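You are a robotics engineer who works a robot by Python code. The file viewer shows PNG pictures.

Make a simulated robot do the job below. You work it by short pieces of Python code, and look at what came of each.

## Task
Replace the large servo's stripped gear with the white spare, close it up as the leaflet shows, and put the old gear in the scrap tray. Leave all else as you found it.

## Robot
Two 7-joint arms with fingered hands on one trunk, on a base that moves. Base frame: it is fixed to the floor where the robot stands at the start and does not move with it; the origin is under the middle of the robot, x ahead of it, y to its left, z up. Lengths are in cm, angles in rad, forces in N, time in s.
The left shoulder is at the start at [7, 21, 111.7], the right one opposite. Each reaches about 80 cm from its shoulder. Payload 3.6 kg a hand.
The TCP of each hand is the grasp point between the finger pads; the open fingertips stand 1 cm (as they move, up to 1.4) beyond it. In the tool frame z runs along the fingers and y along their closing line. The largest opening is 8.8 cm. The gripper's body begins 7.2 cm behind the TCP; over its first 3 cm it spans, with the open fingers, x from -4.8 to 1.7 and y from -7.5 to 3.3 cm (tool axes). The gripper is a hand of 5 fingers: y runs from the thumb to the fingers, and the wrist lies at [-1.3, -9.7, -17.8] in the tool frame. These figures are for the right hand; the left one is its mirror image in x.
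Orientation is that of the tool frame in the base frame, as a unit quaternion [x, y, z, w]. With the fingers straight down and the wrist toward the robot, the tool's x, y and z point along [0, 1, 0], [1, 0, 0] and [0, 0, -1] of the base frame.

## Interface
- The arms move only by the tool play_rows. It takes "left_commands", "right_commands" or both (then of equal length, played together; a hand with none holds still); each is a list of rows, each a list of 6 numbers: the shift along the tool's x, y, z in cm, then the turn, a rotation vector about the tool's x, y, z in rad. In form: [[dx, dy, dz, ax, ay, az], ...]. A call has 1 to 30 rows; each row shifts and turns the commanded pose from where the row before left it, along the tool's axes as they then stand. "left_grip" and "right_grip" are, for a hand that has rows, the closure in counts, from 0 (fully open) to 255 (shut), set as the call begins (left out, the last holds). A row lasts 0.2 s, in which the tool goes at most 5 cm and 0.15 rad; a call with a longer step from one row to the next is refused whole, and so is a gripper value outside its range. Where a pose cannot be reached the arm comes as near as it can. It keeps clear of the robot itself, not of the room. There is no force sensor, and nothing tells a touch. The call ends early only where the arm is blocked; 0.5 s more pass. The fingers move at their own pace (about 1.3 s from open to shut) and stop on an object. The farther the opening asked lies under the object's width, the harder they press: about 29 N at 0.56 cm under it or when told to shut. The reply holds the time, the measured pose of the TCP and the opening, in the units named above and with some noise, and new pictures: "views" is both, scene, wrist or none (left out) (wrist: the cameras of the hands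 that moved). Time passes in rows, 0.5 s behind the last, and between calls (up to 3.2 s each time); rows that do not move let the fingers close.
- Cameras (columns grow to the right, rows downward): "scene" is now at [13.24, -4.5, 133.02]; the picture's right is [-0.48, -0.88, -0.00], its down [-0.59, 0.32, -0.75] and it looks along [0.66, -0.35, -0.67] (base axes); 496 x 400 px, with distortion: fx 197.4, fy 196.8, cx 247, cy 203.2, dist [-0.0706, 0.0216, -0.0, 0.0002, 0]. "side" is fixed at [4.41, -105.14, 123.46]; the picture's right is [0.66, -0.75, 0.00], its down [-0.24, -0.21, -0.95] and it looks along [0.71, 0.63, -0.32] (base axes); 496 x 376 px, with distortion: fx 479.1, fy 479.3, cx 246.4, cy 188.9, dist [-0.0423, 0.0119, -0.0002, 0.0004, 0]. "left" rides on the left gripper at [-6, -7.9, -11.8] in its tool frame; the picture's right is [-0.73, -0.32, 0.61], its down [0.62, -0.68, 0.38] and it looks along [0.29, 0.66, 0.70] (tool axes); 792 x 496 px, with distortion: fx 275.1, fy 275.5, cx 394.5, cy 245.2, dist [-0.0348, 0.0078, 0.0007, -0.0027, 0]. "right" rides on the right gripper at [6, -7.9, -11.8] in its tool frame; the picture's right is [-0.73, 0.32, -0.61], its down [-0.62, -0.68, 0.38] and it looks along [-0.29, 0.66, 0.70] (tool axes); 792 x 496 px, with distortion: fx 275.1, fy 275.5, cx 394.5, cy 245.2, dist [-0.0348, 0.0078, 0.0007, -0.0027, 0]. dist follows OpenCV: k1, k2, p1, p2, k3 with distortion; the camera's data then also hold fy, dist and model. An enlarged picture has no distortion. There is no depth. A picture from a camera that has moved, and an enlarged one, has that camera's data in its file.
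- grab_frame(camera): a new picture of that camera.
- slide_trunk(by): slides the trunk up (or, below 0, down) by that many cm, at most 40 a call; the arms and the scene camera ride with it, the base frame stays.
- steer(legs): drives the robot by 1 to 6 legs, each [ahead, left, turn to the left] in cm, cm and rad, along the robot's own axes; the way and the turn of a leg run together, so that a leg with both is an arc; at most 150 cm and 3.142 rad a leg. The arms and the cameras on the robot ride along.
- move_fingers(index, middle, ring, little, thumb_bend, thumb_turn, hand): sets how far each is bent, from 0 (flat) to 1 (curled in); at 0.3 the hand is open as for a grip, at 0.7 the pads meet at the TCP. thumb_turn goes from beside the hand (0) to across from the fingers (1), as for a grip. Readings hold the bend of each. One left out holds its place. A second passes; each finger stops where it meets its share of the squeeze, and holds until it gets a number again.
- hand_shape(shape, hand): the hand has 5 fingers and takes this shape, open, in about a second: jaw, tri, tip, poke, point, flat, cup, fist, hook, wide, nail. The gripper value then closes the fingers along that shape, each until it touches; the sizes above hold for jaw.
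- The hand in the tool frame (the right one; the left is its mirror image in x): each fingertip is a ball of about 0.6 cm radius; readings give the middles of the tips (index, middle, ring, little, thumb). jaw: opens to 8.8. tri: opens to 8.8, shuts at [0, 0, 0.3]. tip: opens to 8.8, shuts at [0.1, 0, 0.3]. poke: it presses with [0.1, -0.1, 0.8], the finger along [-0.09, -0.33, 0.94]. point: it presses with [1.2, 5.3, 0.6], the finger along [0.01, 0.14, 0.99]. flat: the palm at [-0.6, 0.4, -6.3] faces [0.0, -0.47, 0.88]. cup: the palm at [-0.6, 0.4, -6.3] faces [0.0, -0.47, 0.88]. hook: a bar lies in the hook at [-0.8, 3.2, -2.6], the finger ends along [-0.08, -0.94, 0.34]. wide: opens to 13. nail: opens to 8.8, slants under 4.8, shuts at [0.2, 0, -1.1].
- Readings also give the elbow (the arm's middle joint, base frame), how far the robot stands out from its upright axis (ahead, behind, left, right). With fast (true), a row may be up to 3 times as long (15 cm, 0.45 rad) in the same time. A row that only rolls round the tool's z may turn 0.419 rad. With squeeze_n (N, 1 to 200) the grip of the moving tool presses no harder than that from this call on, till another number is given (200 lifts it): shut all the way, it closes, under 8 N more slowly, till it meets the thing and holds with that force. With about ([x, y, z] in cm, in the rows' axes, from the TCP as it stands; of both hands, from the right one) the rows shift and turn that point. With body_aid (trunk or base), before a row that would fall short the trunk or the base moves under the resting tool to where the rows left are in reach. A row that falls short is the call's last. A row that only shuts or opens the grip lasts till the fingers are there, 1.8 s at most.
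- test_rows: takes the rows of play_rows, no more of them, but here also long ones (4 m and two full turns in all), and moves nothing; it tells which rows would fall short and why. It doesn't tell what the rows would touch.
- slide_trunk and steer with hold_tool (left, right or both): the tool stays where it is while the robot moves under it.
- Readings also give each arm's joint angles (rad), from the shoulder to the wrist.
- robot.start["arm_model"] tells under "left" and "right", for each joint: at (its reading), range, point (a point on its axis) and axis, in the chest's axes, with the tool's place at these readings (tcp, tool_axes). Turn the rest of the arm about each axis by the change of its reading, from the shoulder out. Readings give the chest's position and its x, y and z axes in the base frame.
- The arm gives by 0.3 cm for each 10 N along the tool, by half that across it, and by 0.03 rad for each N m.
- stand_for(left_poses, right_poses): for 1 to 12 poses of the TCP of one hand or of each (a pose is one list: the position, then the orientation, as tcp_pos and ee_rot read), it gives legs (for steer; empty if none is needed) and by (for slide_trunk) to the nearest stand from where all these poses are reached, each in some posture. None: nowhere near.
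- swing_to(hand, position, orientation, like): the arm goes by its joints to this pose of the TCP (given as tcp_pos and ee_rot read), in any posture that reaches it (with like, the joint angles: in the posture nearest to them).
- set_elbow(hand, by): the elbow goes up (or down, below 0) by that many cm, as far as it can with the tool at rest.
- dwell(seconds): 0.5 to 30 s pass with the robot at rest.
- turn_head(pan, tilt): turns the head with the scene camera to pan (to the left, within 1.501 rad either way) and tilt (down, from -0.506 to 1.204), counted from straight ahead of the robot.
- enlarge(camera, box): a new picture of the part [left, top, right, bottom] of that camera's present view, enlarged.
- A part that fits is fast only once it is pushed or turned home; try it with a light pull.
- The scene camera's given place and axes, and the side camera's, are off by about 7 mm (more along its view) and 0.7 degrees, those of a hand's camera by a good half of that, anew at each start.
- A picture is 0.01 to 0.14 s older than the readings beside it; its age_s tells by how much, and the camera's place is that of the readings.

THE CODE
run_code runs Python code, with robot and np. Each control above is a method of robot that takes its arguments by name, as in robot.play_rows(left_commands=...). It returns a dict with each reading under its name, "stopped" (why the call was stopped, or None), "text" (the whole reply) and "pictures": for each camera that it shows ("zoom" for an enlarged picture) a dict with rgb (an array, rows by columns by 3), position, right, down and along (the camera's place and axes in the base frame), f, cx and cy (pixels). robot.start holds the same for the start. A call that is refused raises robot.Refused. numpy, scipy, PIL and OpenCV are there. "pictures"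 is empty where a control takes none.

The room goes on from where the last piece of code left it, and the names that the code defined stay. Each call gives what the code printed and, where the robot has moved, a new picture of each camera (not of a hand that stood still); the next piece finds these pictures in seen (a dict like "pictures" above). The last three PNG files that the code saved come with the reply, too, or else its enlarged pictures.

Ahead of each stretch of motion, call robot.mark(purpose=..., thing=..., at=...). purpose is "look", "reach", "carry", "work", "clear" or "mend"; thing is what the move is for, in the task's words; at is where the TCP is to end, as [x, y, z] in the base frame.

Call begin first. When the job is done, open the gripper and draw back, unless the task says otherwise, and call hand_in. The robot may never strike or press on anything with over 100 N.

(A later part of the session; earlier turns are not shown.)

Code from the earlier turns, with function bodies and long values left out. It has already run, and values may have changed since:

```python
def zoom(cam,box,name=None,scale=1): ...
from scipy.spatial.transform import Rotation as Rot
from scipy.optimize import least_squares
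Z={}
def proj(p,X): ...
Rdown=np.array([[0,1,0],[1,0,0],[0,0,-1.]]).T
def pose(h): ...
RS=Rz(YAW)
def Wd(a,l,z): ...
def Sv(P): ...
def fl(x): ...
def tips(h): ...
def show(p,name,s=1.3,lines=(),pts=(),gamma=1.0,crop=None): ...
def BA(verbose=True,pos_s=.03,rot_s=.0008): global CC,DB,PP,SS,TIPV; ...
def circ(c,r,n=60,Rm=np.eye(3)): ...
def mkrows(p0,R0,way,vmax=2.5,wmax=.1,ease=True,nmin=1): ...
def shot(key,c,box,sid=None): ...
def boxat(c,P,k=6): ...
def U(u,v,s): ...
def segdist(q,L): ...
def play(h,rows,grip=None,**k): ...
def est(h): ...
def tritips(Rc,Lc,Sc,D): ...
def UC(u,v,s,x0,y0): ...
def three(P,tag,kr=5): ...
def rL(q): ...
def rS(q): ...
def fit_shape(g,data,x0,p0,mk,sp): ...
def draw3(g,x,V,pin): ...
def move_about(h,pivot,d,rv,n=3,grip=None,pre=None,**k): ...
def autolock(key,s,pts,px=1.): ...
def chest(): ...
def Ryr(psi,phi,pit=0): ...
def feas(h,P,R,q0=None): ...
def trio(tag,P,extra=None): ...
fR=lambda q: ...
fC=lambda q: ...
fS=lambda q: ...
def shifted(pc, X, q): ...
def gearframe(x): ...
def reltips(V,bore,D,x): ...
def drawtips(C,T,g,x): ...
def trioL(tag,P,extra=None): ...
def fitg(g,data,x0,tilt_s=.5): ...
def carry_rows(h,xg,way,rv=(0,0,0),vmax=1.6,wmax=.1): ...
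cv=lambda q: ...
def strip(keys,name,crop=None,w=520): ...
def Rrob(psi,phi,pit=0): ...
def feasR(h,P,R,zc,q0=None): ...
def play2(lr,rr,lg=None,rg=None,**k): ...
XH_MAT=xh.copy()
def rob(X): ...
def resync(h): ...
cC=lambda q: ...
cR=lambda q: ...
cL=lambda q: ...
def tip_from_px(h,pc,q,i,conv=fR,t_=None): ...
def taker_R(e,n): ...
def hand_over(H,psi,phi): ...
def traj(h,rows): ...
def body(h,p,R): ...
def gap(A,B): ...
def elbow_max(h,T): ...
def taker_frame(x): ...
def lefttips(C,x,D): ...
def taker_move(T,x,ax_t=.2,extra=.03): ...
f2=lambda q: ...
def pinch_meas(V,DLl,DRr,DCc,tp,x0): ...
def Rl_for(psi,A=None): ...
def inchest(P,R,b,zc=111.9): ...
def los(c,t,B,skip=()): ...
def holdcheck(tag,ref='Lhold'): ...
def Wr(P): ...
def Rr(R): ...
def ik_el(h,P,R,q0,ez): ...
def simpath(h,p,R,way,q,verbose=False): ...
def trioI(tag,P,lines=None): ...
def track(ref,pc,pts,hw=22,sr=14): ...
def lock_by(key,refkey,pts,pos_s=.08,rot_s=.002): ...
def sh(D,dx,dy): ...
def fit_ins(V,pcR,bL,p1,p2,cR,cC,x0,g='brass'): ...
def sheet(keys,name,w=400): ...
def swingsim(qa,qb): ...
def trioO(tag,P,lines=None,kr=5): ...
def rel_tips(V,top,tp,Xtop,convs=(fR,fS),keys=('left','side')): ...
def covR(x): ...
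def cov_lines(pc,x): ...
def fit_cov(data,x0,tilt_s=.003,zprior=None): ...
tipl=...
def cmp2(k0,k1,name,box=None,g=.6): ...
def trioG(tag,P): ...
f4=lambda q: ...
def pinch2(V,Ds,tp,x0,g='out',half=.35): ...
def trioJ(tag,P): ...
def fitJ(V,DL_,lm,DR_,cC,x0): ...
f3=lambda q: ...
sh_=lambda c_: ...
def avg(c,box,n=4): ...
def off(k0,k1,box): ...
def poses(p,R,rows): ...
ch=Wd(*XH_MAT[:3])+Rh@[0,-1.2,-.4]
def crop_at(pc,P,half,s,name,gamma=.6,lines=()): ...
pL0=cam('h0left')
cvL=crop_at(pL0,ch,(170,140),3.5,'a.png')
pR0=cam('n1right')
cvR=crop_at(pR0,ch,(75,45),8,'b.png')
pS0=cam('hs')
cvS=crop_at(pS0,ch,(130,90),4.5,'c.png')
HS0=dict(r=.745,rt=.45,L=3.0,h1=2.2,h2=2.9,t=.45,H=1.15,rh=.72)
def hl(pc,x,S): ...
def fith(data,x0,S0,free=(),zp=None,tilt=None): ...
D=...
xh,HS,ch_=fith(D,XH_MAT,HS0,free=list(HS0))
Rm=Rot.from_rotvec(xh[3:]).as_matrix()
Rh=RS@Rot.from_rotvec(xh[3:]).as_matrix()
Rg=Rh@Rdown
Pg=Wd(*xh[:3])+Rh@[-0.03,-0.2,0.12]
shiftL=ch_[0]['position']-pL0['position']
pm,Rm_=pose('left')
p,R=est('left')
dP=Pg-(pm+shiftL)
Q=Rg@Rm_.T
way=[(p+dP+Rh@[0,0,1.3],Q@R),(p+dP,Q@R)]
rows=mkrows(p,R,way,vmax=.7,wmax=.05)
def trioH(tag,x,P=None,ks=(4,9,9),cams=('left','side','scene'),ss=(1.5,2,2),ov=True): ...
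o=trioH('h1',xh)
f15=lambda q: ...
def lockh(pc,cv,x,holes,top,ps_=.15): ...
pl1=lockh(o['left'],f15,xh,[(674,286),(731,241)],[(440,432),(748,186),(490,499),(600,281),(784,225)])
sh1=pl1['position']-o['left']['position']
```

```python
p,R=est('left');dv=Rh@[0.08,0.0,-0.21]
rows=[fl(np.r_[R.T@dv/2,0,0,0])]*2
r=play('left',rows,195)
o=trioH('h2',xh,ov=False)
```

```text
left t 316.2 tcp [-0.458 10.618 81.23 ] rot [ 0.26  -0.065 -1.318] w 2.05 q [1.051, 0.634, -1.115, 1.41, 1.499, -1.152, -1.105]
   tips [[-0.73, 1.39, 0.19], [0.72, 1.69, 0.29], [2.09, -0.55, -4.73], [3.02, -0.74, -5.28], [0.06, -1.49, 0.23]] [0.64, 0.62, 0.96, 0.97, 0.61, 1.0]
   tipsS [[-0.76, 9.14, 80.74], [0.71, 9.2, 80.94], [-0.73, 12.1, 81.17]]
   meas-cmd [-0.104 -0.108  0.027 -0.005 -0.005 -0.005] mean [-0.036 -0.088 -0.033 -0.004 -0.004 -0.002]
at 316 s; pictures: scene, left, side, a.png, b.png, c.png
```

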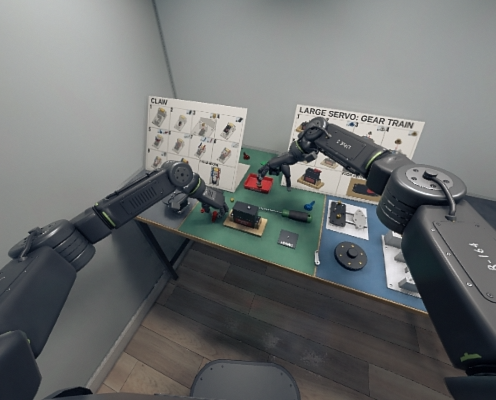

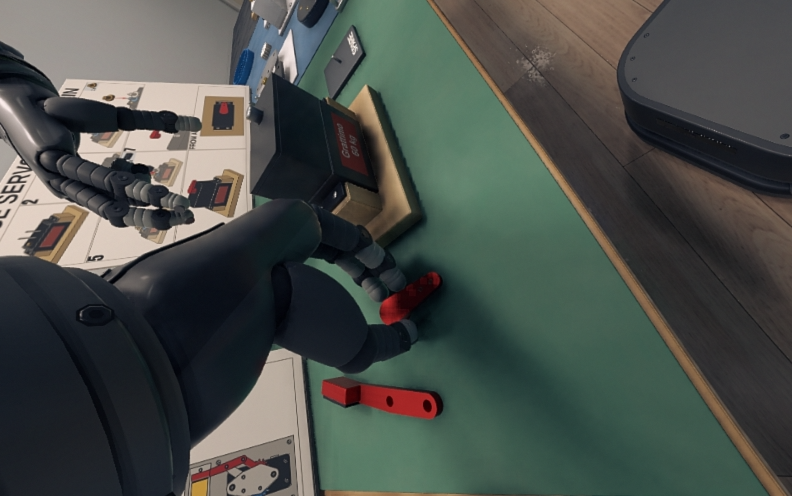

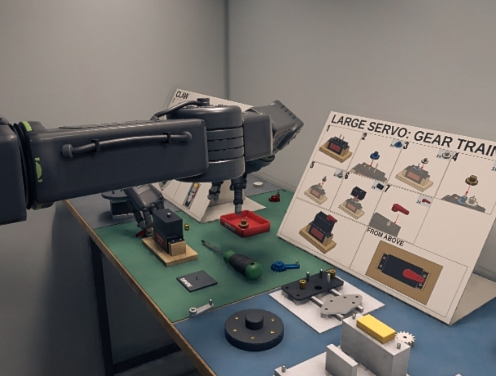

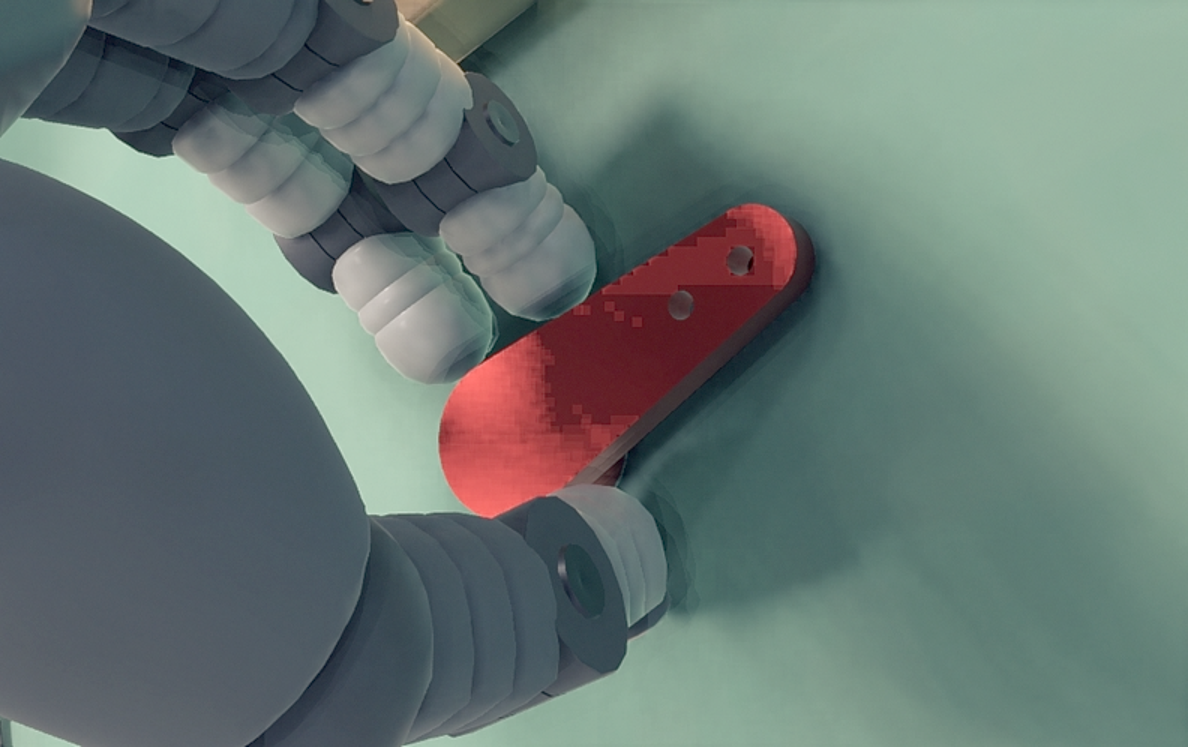

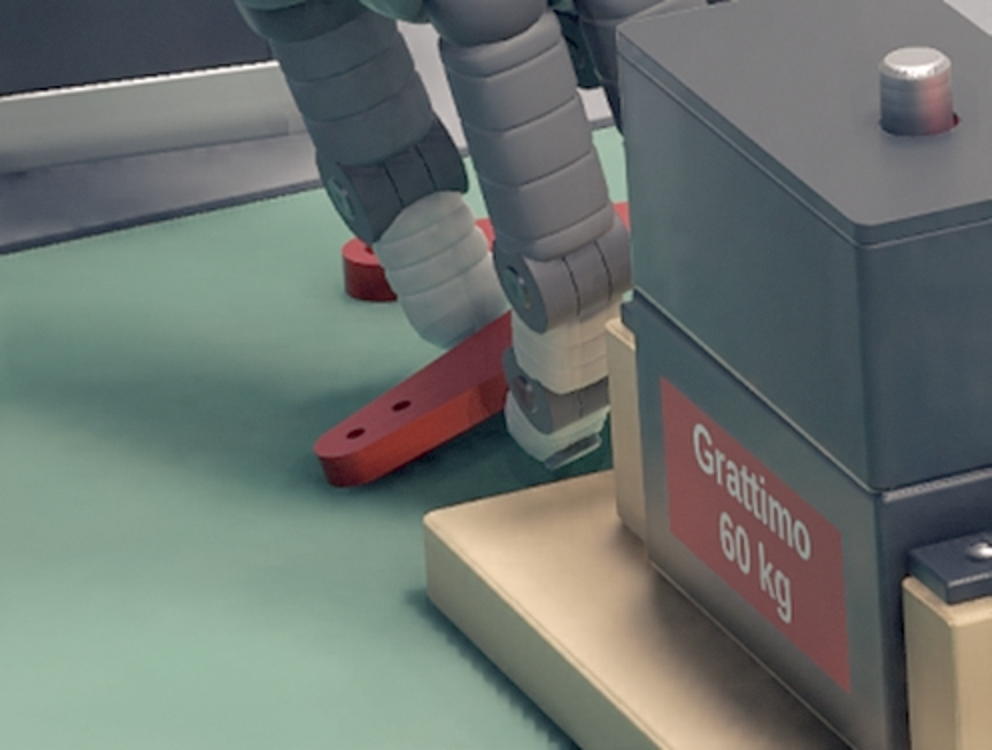

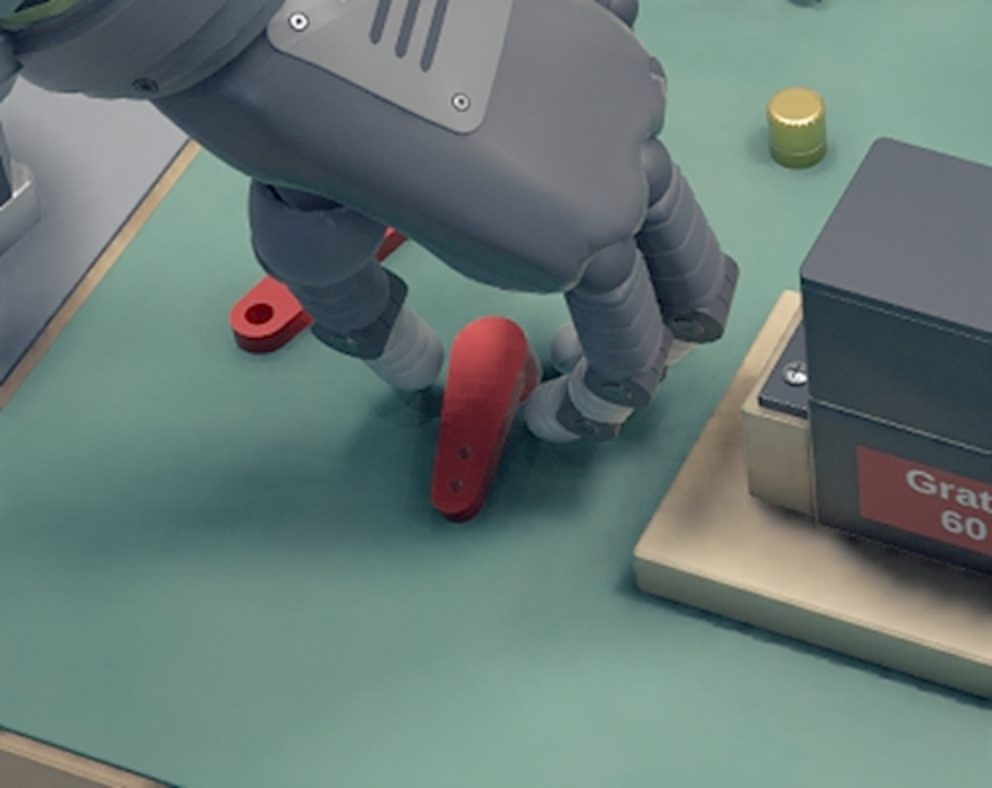

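```python
pl=o['left'];pS=o['side'];pC=o['scene']
ch=Wd(*xh[:3])+Rh@[0,-1.2,-.4]
cvL=crop_at(pl,ch,(170,140),3.5,'a.png');cvS=crop_at(pS,ch,(110,85),5,'b.png');cvC=crop_at(pC,ch,(80,75),6,'c.png')
```

```text
at 316 s; pictures: a.png, b.png, c.png
```

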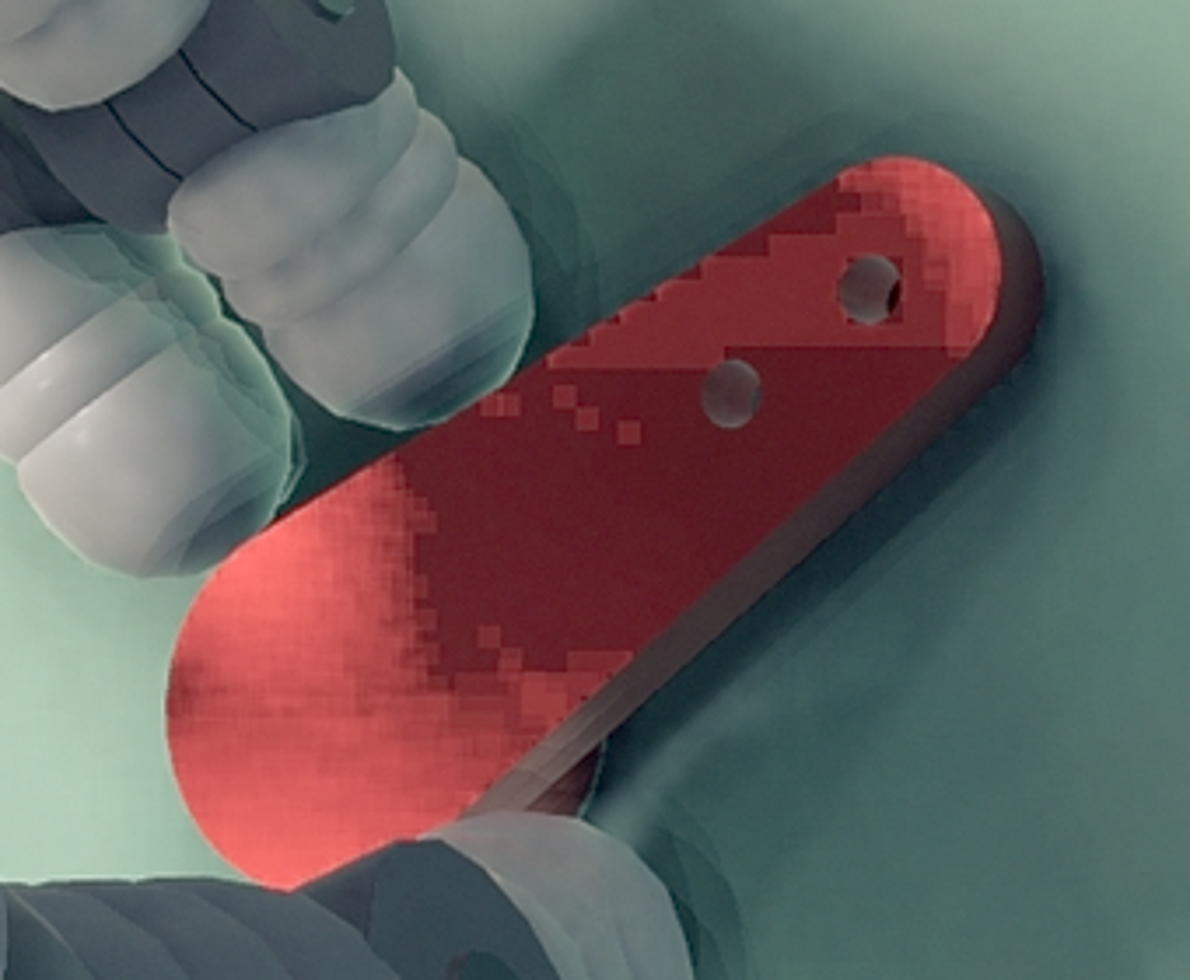

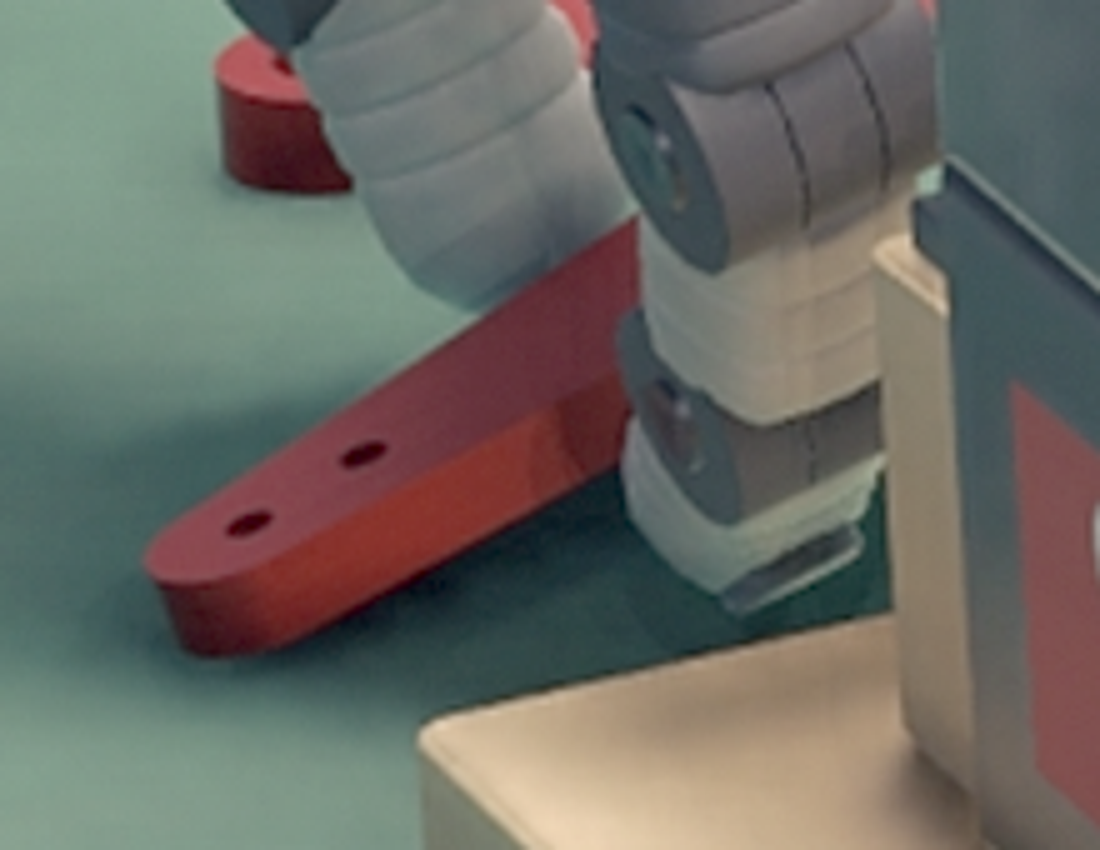

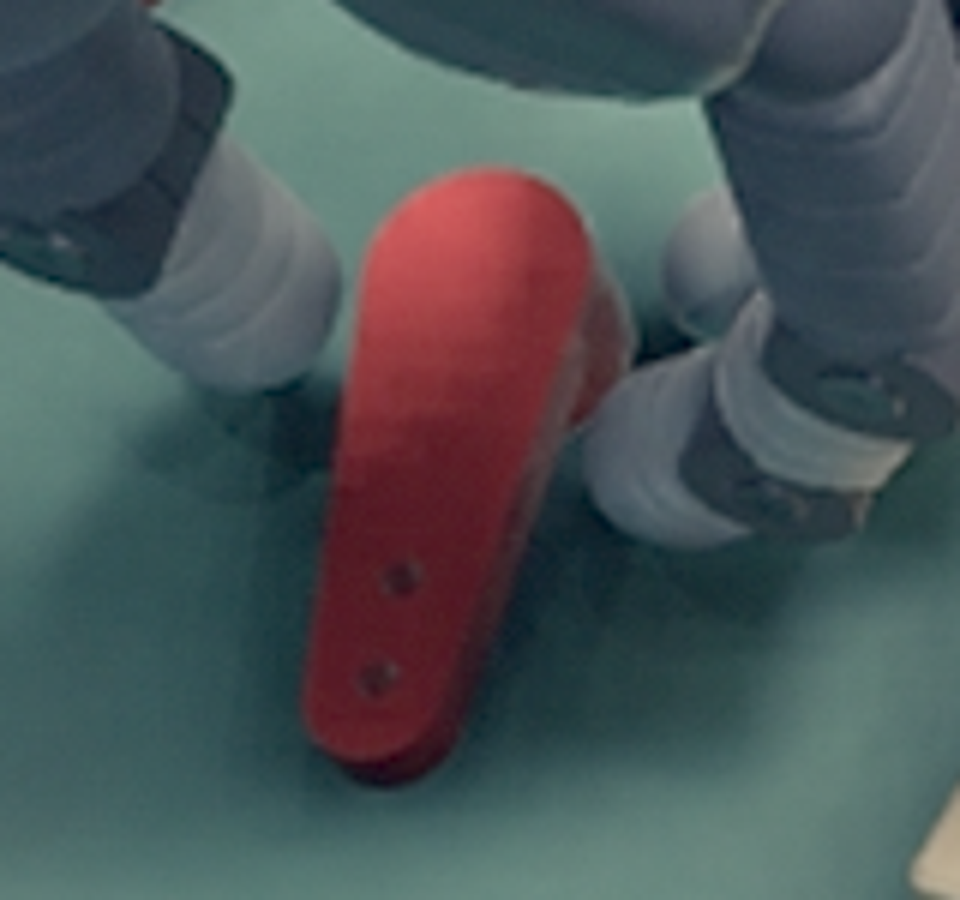

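```python
D=[(pl,cvL,dict(holes=[(732,393),(870,289)],top=[(166,715),(182,620),(240,548),(395,456),(550,354),(700,263),(840,176),(900,156),(965,180),(1001,265),(975,345),(800,505),(630,660),(480,797),(210,840),(260,884)],low=[(1045,285),(1015,365),(850,513),(620,727),(530,808)],hub=[(603,760),(592,800)]),{},.15,.7),
   (pS,cvS,dict(holes=[(363,454),(249,523)],top=[(145,565),(170,528),(330,417),(480,313),(620,227),(175,584),(240,571),(430,470),(600,380)],low=[(195,657),(270,651),(450,552),(600,468)]),{},.04,.6),
   (pC,cvC,dict(holes=[(401,577),(377,677)],top=[(490,168),(410,197),(365,270),(335,480),(305,710),(335,755),(400,753),(445,700),(590,260),(555,190)],low=[(390,787),(455,745),(520,570)],hub=[(635,345),(600,405)]),{},.2,.8)]
xh2,_,ch_=fith(D,xh,HS,zp=(81.1,.03))
Rh2=RS@Rot.from_rotvec(xh2[3:]).as_matrix()
for n,obs in (('thumb',[(0,(505,995)),(1,(480,160)),(2,(222,272))]),('index',[(0,(392,292)),(2,(685,445))]),('middle',[(0,(152,440)),(2,(758,262))])):
    cvs=[cvL,cvS,cvC]
    def f(P): return np.concatenate([proj(ch_[i],P)-cvs[i](q) for i,q in obs])
    s=least_squares(f,Wd(*xh[:3]));print(n,Sv(s.x),'in horn frame',(s.x-Wd(*xh2[:3]))@Rh2,s.fun.round(1))
sh1=ch_[0]['position']-pl['position']
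print(((np.array(tips('left'))+sh1-Wd(*xh2[:3]))@Rh2).round(2))
crop_at(ch_[0],ch,(170,140),3,'a.png',lines=hl(ch_[0],xh2,HS)[0]);crop_at(ch_[1],ch,(110,85),4,'b.png',lines=hl(ch_[1],xh2,HS)[0]);crop_at(ch_[2],ch,(80,75),5,'c.png',lines=hl(ch_[2],xh2,HS)[0])
```

```text
horn top [-0.162 10.856 81.096] zyx deg [-77.9  -5.1  13.2] up [-0.242  0.037  0.97 ] rms 0.62 sd [0.048 0.092 0.028 0.007 0.008 0.003] 
 shape {'r': np.float64(0.752), 'rt': np.float64(0.446), 'L': np.float64(3.016), 'h1': np.float64(2.21), 'h2': np.float64(2.906), 't': np.float64(0.442), 'H': np.float64(1.086), 'rh': np.float64(0.73)} cam shifts [[-0.03, -0.08, -0.11], [-0.0, 0.01, 0.01], [0.13, -0.04, 0.05]]
thumb [-0.878 12.25  81.221] in horn frame [-1.496 -0.338  0.346] [ 0.   0.2 -0.1 -0.5  0.9  0.9]
index [-0.635  9.199 80.564] in horn frame [ 1.467 -0.94  -0.462] [-0.2  0.1 -0.1  0.6]
middle [ 0.72   9.322 80.841] in horn frame [ 1.655  0.435 -0.518] [-0.2  0.1 -0.   0.6]
[[ 1.58 -1.1  -0.36]
 [ 1.85  0.35 -0.52]
 [ 0.62  1.73  4.83]
 [ 0.54  2.67  5.41]
 [-1.26 -0.31  0.16]]
at 316 s; pictures: a.png, b.png, c.png
```

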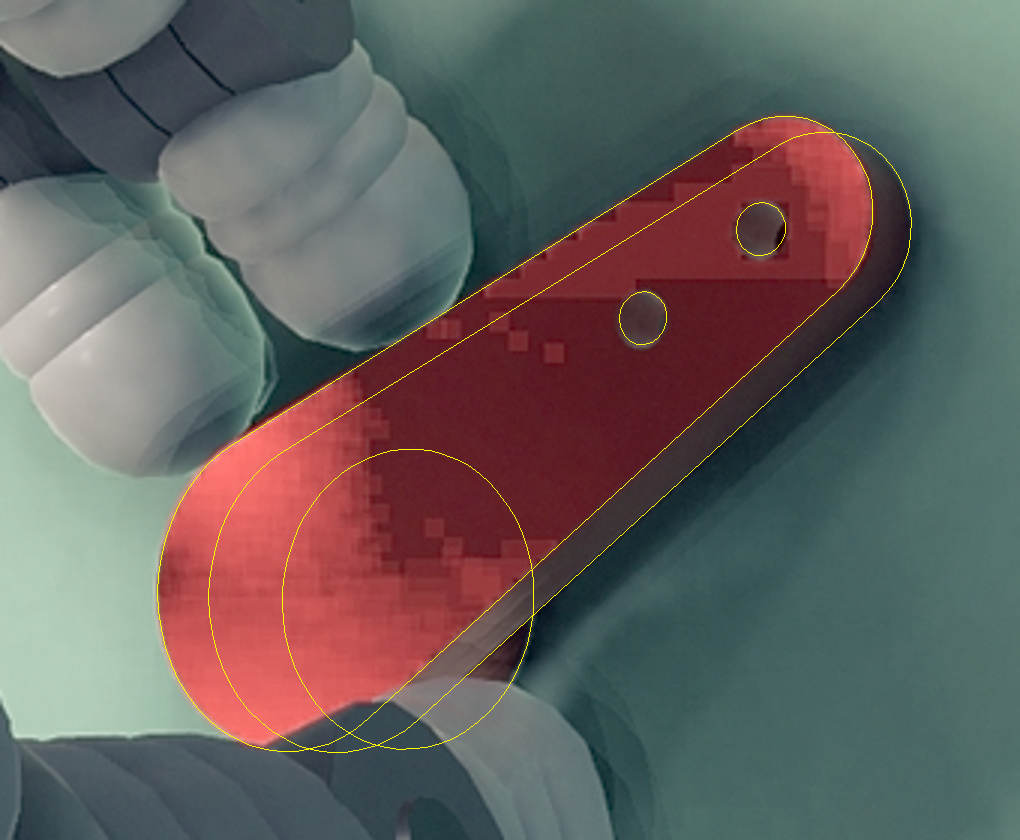

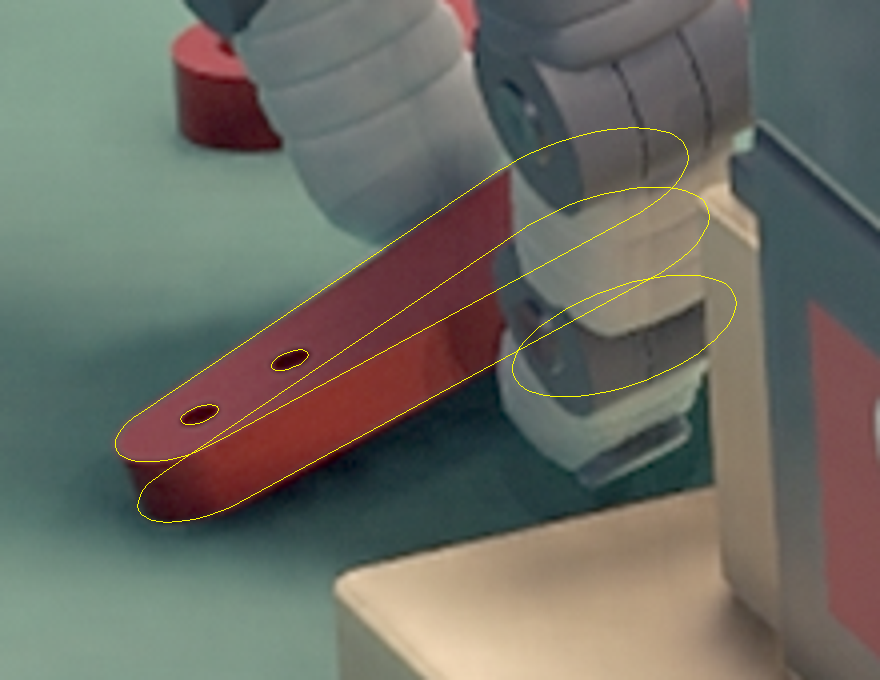

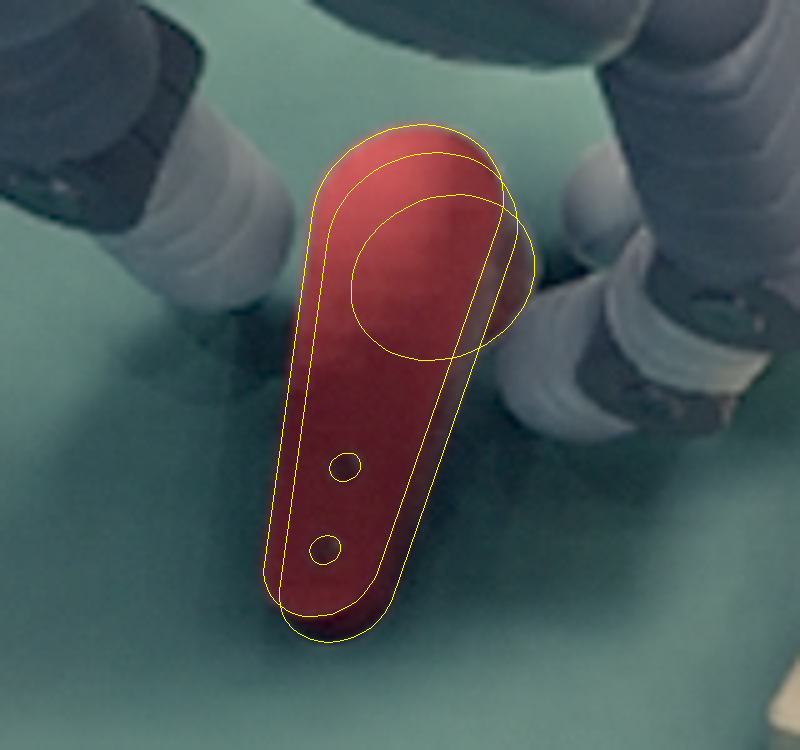

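```python
pm,Rm_=pose('left');p,R=est('left')
Q=Rh2@Rdown@Rm_.T;rv=RS.T@Rot.from_matrix(Q).as_rotvec();print('turn',np.degrees(rv))
piv=Wd(*xh2[:3])-sh1
p1=p+(piv+Q@(pm-piv)-pm)+Rh2@[-0.1,0.03,-0.15]
rows=mkrows(p,R,[(p1,Q@R)],vmax=1,wmax=.07);print(len(rows),robot.test_rows(left_commands=rows)['text'])
r=play('left',rows,182)
o=trioH('h3',xh2,ov=False)
pl=o['left'];pS=o['side'];pC=o['scene']
cvL=crop_at(pl,ch,(200,165),3,'a.png');cvS=crop_at(pS,ch,(110,85),5,'b.png');cvC=crop_at(pC,ch,(80,75),6,'c.png')
print(((np.array(tips('left'))+sh1-Wd(*xh2[:3]))@Rh2).round(2))
```

```text
turn [-10.52   -2.668  -2.663]
4 every row is in reach
left fingertips at the last pose, as now bent (base frame): [[62.5, -23.2, 80.8], [63.9, -23.5, 80.9], [64.3, -20.8, 86.0], [65.0, -20.7, 86.8], [63.4, -20.1, 80.5]]
left t 317.9 tcp [-0.329 10.829 81.24 ] rot [ 0.136 -0.229 -1.338] w 2.4 q [0.993, 0.656, -1.044, 1.339, 1.71, -1.114, -1.314]
   tips [[-0.71, 1.9, 0.36], [0.7, 1.93, 0.48], [2.09, -0.55, -4.73], [3.14, -0.69, -5.21], [0.09, -1.99, 0.34]] [0.57, 0.58, 0.95, 0.96, 0.59, 1.0]
   tipsS [[-0.51, 8.81, 80.89], [0.86, 9.09, 81.1], [-0.59, 12.78, 80.76]]
   meas-cmd [-0.002 -0.02   0.143 -0.003 -0.005  0.001] mean [-0.036 -0.076 -0.006 -0.004 -0.004 -0.002]
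[[ 1.97 -0.9  -0.29]
 [ 1.99  0.51 -0.41]
 [-0.47  1.89  4.81]
 [-0.61  2.94  5.29]
 [-1.92 -0.12 -0.25]]
at 318 s; pictures: scene, left, side, a.png, b.png, c.png
```

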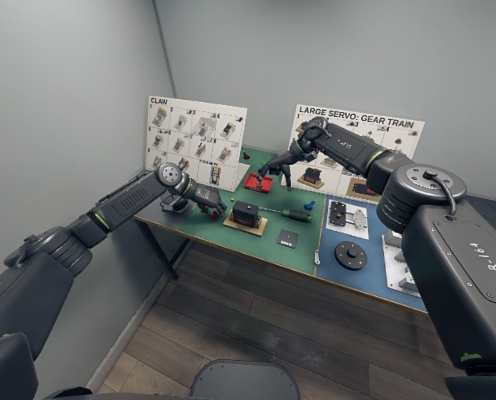

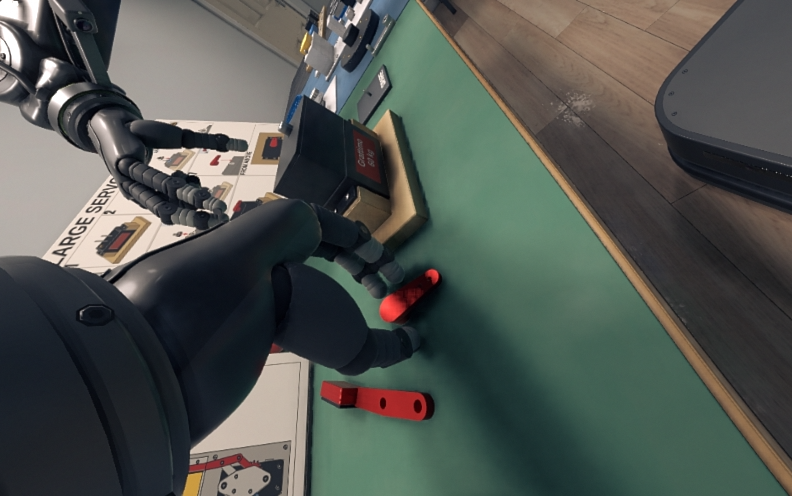

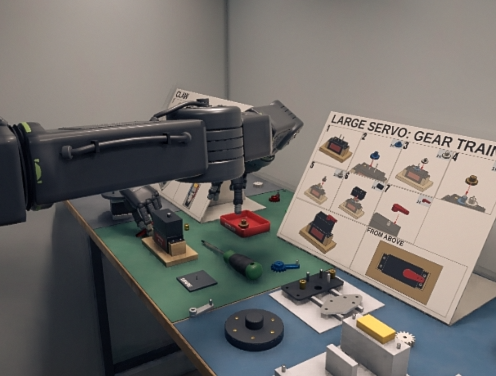

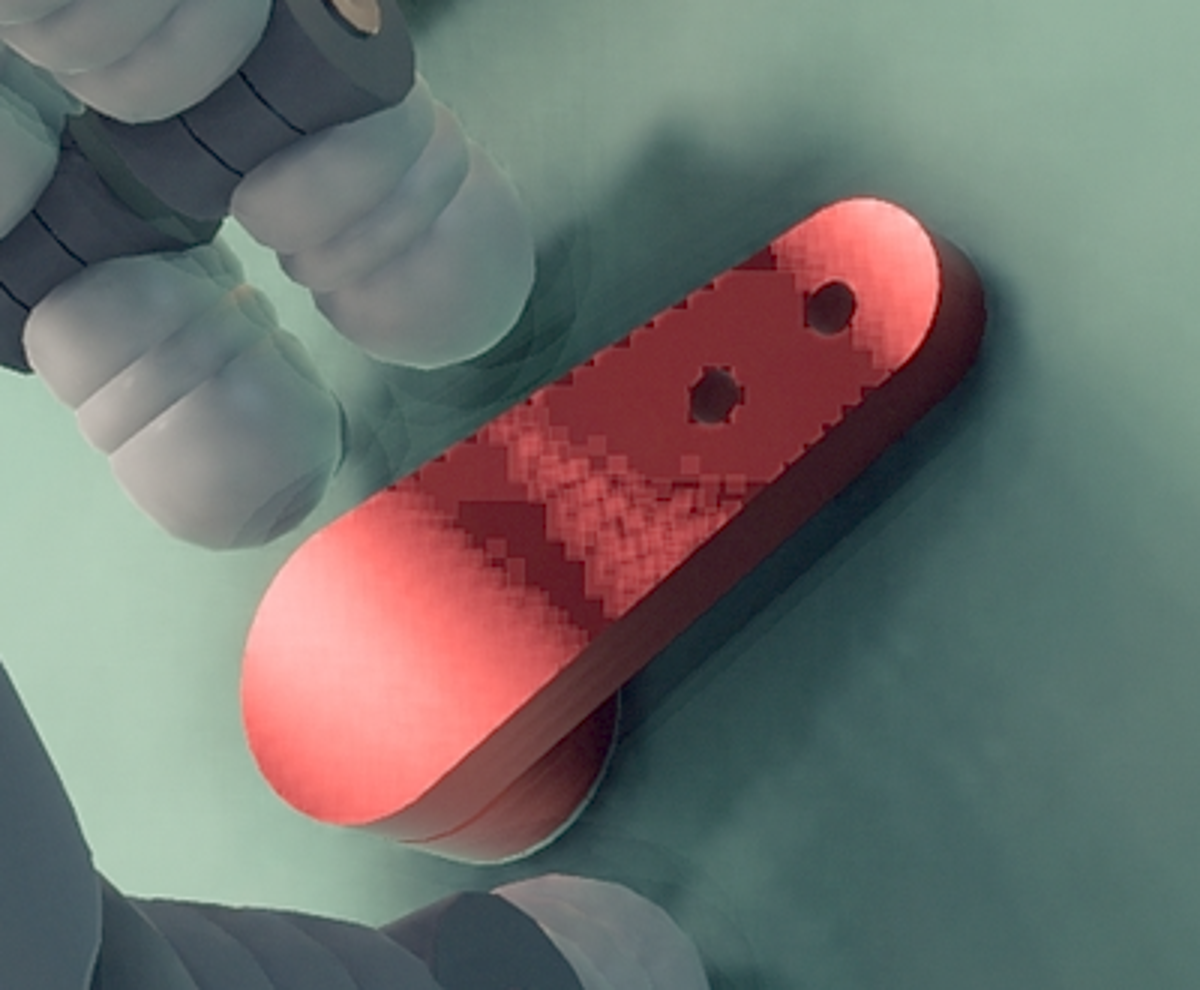

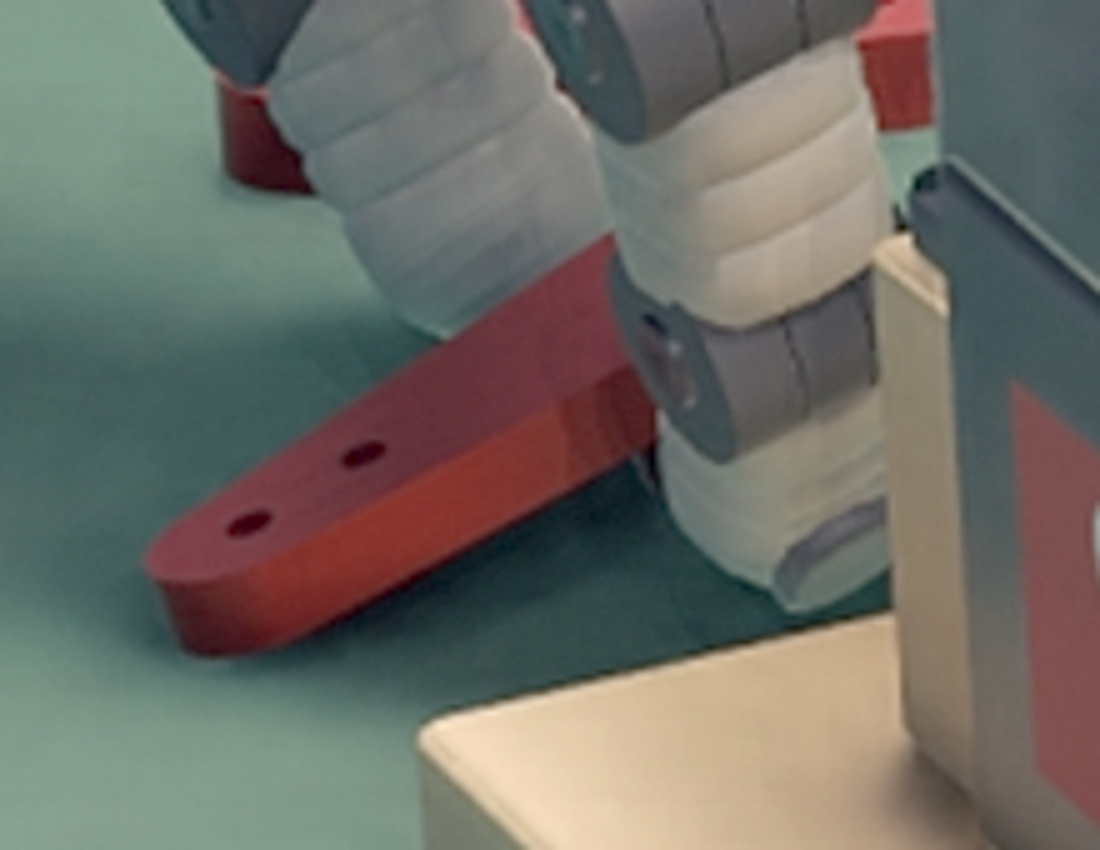

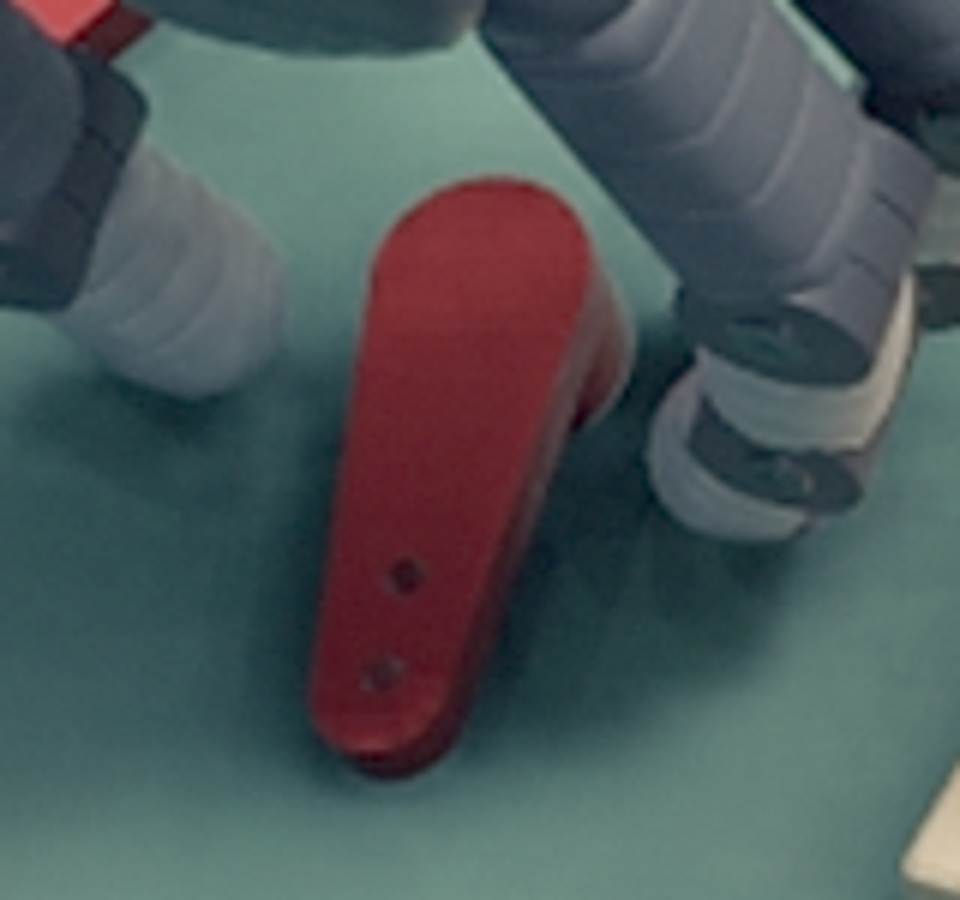

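```python
D=[(pl,cvL,dict(holes=[(715,397),(831,307)],top=[(241,690),(258,605),(310,540),(480,429),(700,291),(815,214),(865,197),(920,222),(941,285),(915,352),(780,470),(590,645),(420,795),(345,826),(275,792)],low=[(986,312),(955,385),(800,528),(625,686),(500,797),(430,840)],hub=[(618,725),(590,795),(535,848),(485,862)]),{},.15,.7),
   (pS,cvS,dict(holes=[(363,454),(249,523)],top=[(145,565),(170,528),(330,417),(480,315),(175,584),(240,571),(430,470),(600,380)],low=[(195,657),(270,651),(450,552),(600,471)]),{},.04,.6),
   (pC,cvC,dict(holes=[(405,575),(381,673)],top=[(495,176),(415,200),(372,270),(342,480),(312,710),(340,750),(590,260),(555,195)],low=[(390,780),(455,742),(522,570)],hub=[(635,345),(600,405)]),{},.2,.8)]
xh3,_,ch_=fith(D,xh2,HS,zp=(81.1,.03))
Rh3=RS@Rot.from_rotvec(xh3[3:]).as_matrix()
for n,obs in (('thumb',[(0,(545,1035)),(1,(470,205)),(2,(165,282))]),('index',[(0,(415,250)),(1,(775,478)),(2,(752,437))])):
    cvs=[cvL,cvS,cvC]
    def f(P): return np.concatenate([proj(ch_[i],P)-cvs[i](q) for i,q in obs])
    s=least_squares(f,Wd(*xh[:3]));print(n,Sv(s.x),'in horn frame',(s.x-Wd(*xh3[:3]))@Rh3,s.fun.round(1))
sh1=ch_[0]['position']-pl['position']
print(((np.array(tips('left'))+sh1-Wd(*xh3[:3]))@Rh3).round(2))
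```

```text
horn top [-0.161 10.856 81.095] zyx deg [-78.1  -5.3  13.3] up [-0.244  0.041  0.969] rms 0.59 sd [0.048 0.092 0.028 0.006 0.007 0.003] 
 shape {'r': np.float64(0.752), 'rt': np.float64(0.446), 'L': np.float64(3.016), 'h1': np.float64(2.21), 'h2': np.float64(2.906), 't': np.float64(0.442), 'H': np.float64(1.086), 'rh': np.float64(0.73)} cam shifts [[-0.02, -0.09, -0.04], [-0.0, 0.01, 0.01], [0.13, -0.03, 0.06]]
thumb [-0.736 12.79  80.813] in horn frame [-2.029 -0.18  -0.054] [ 1.5  0.2  0.6 -3.   2.6  0.5]
index [-0.646  8.724 80.772] in horn frame [ 1.947 -1.007 -0.281] [ 1.3 -0.4  2.6 -2.6 -1.4  2.1]
[[ 1.99 -0.88 -0.23]
 [ 2.01  0.53 -0.35]
 [-0.44  1.91  4.87]
 [-0.58  2.96  5.36]
 [-1.91 -0.1  -0.18]]
at 318 s; pictures: none, as the robot has not moved
```

```python
p,R=est('left');dv=Rh3@[0,0,-0.08]
r=play('left',[fl(np.r_[R.T@dv,0,0,0])]+[[0.]*6]*3,255,squeeze_n=9)
HB=[310,225,490,338]
Z['Hh0']=zoom('left',HB)
o=trioH('h4',xh3,ov=False)
```

```text
left t 319.8 tcp [-0.214 10.788 81.2  ] rot [ 0.137 -0.227 -1.338] w 0.71 q [0.993, 0.653, -1.044, 1.328, 1.71, -1.114, -1.319]
   tips [[-0.72, 0.67, 0.27], [0.81, 0.74, 0.34], [2.11, -0.61, -5.28], [3.05, -0.55, -5.78], [0.21, -1.45, 0.14]] [0.69, 0.68, 1.0, 1.0, 0.64, 1.0]
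   tipsS [[-0.69, 9.96, 80.83], [0.79, 10.24, 81.12], [-0.29, 12.24, 80.99]]
   meas-cmd [ 0.093 -0.058  0.181 -0.001 -0.005  0.001] mean [-0.011 -0.074  0.025 -0.004 -0.004 -0.001]
at 320 s; pictures: scene, left, side, a.png, b.png, c.png
```

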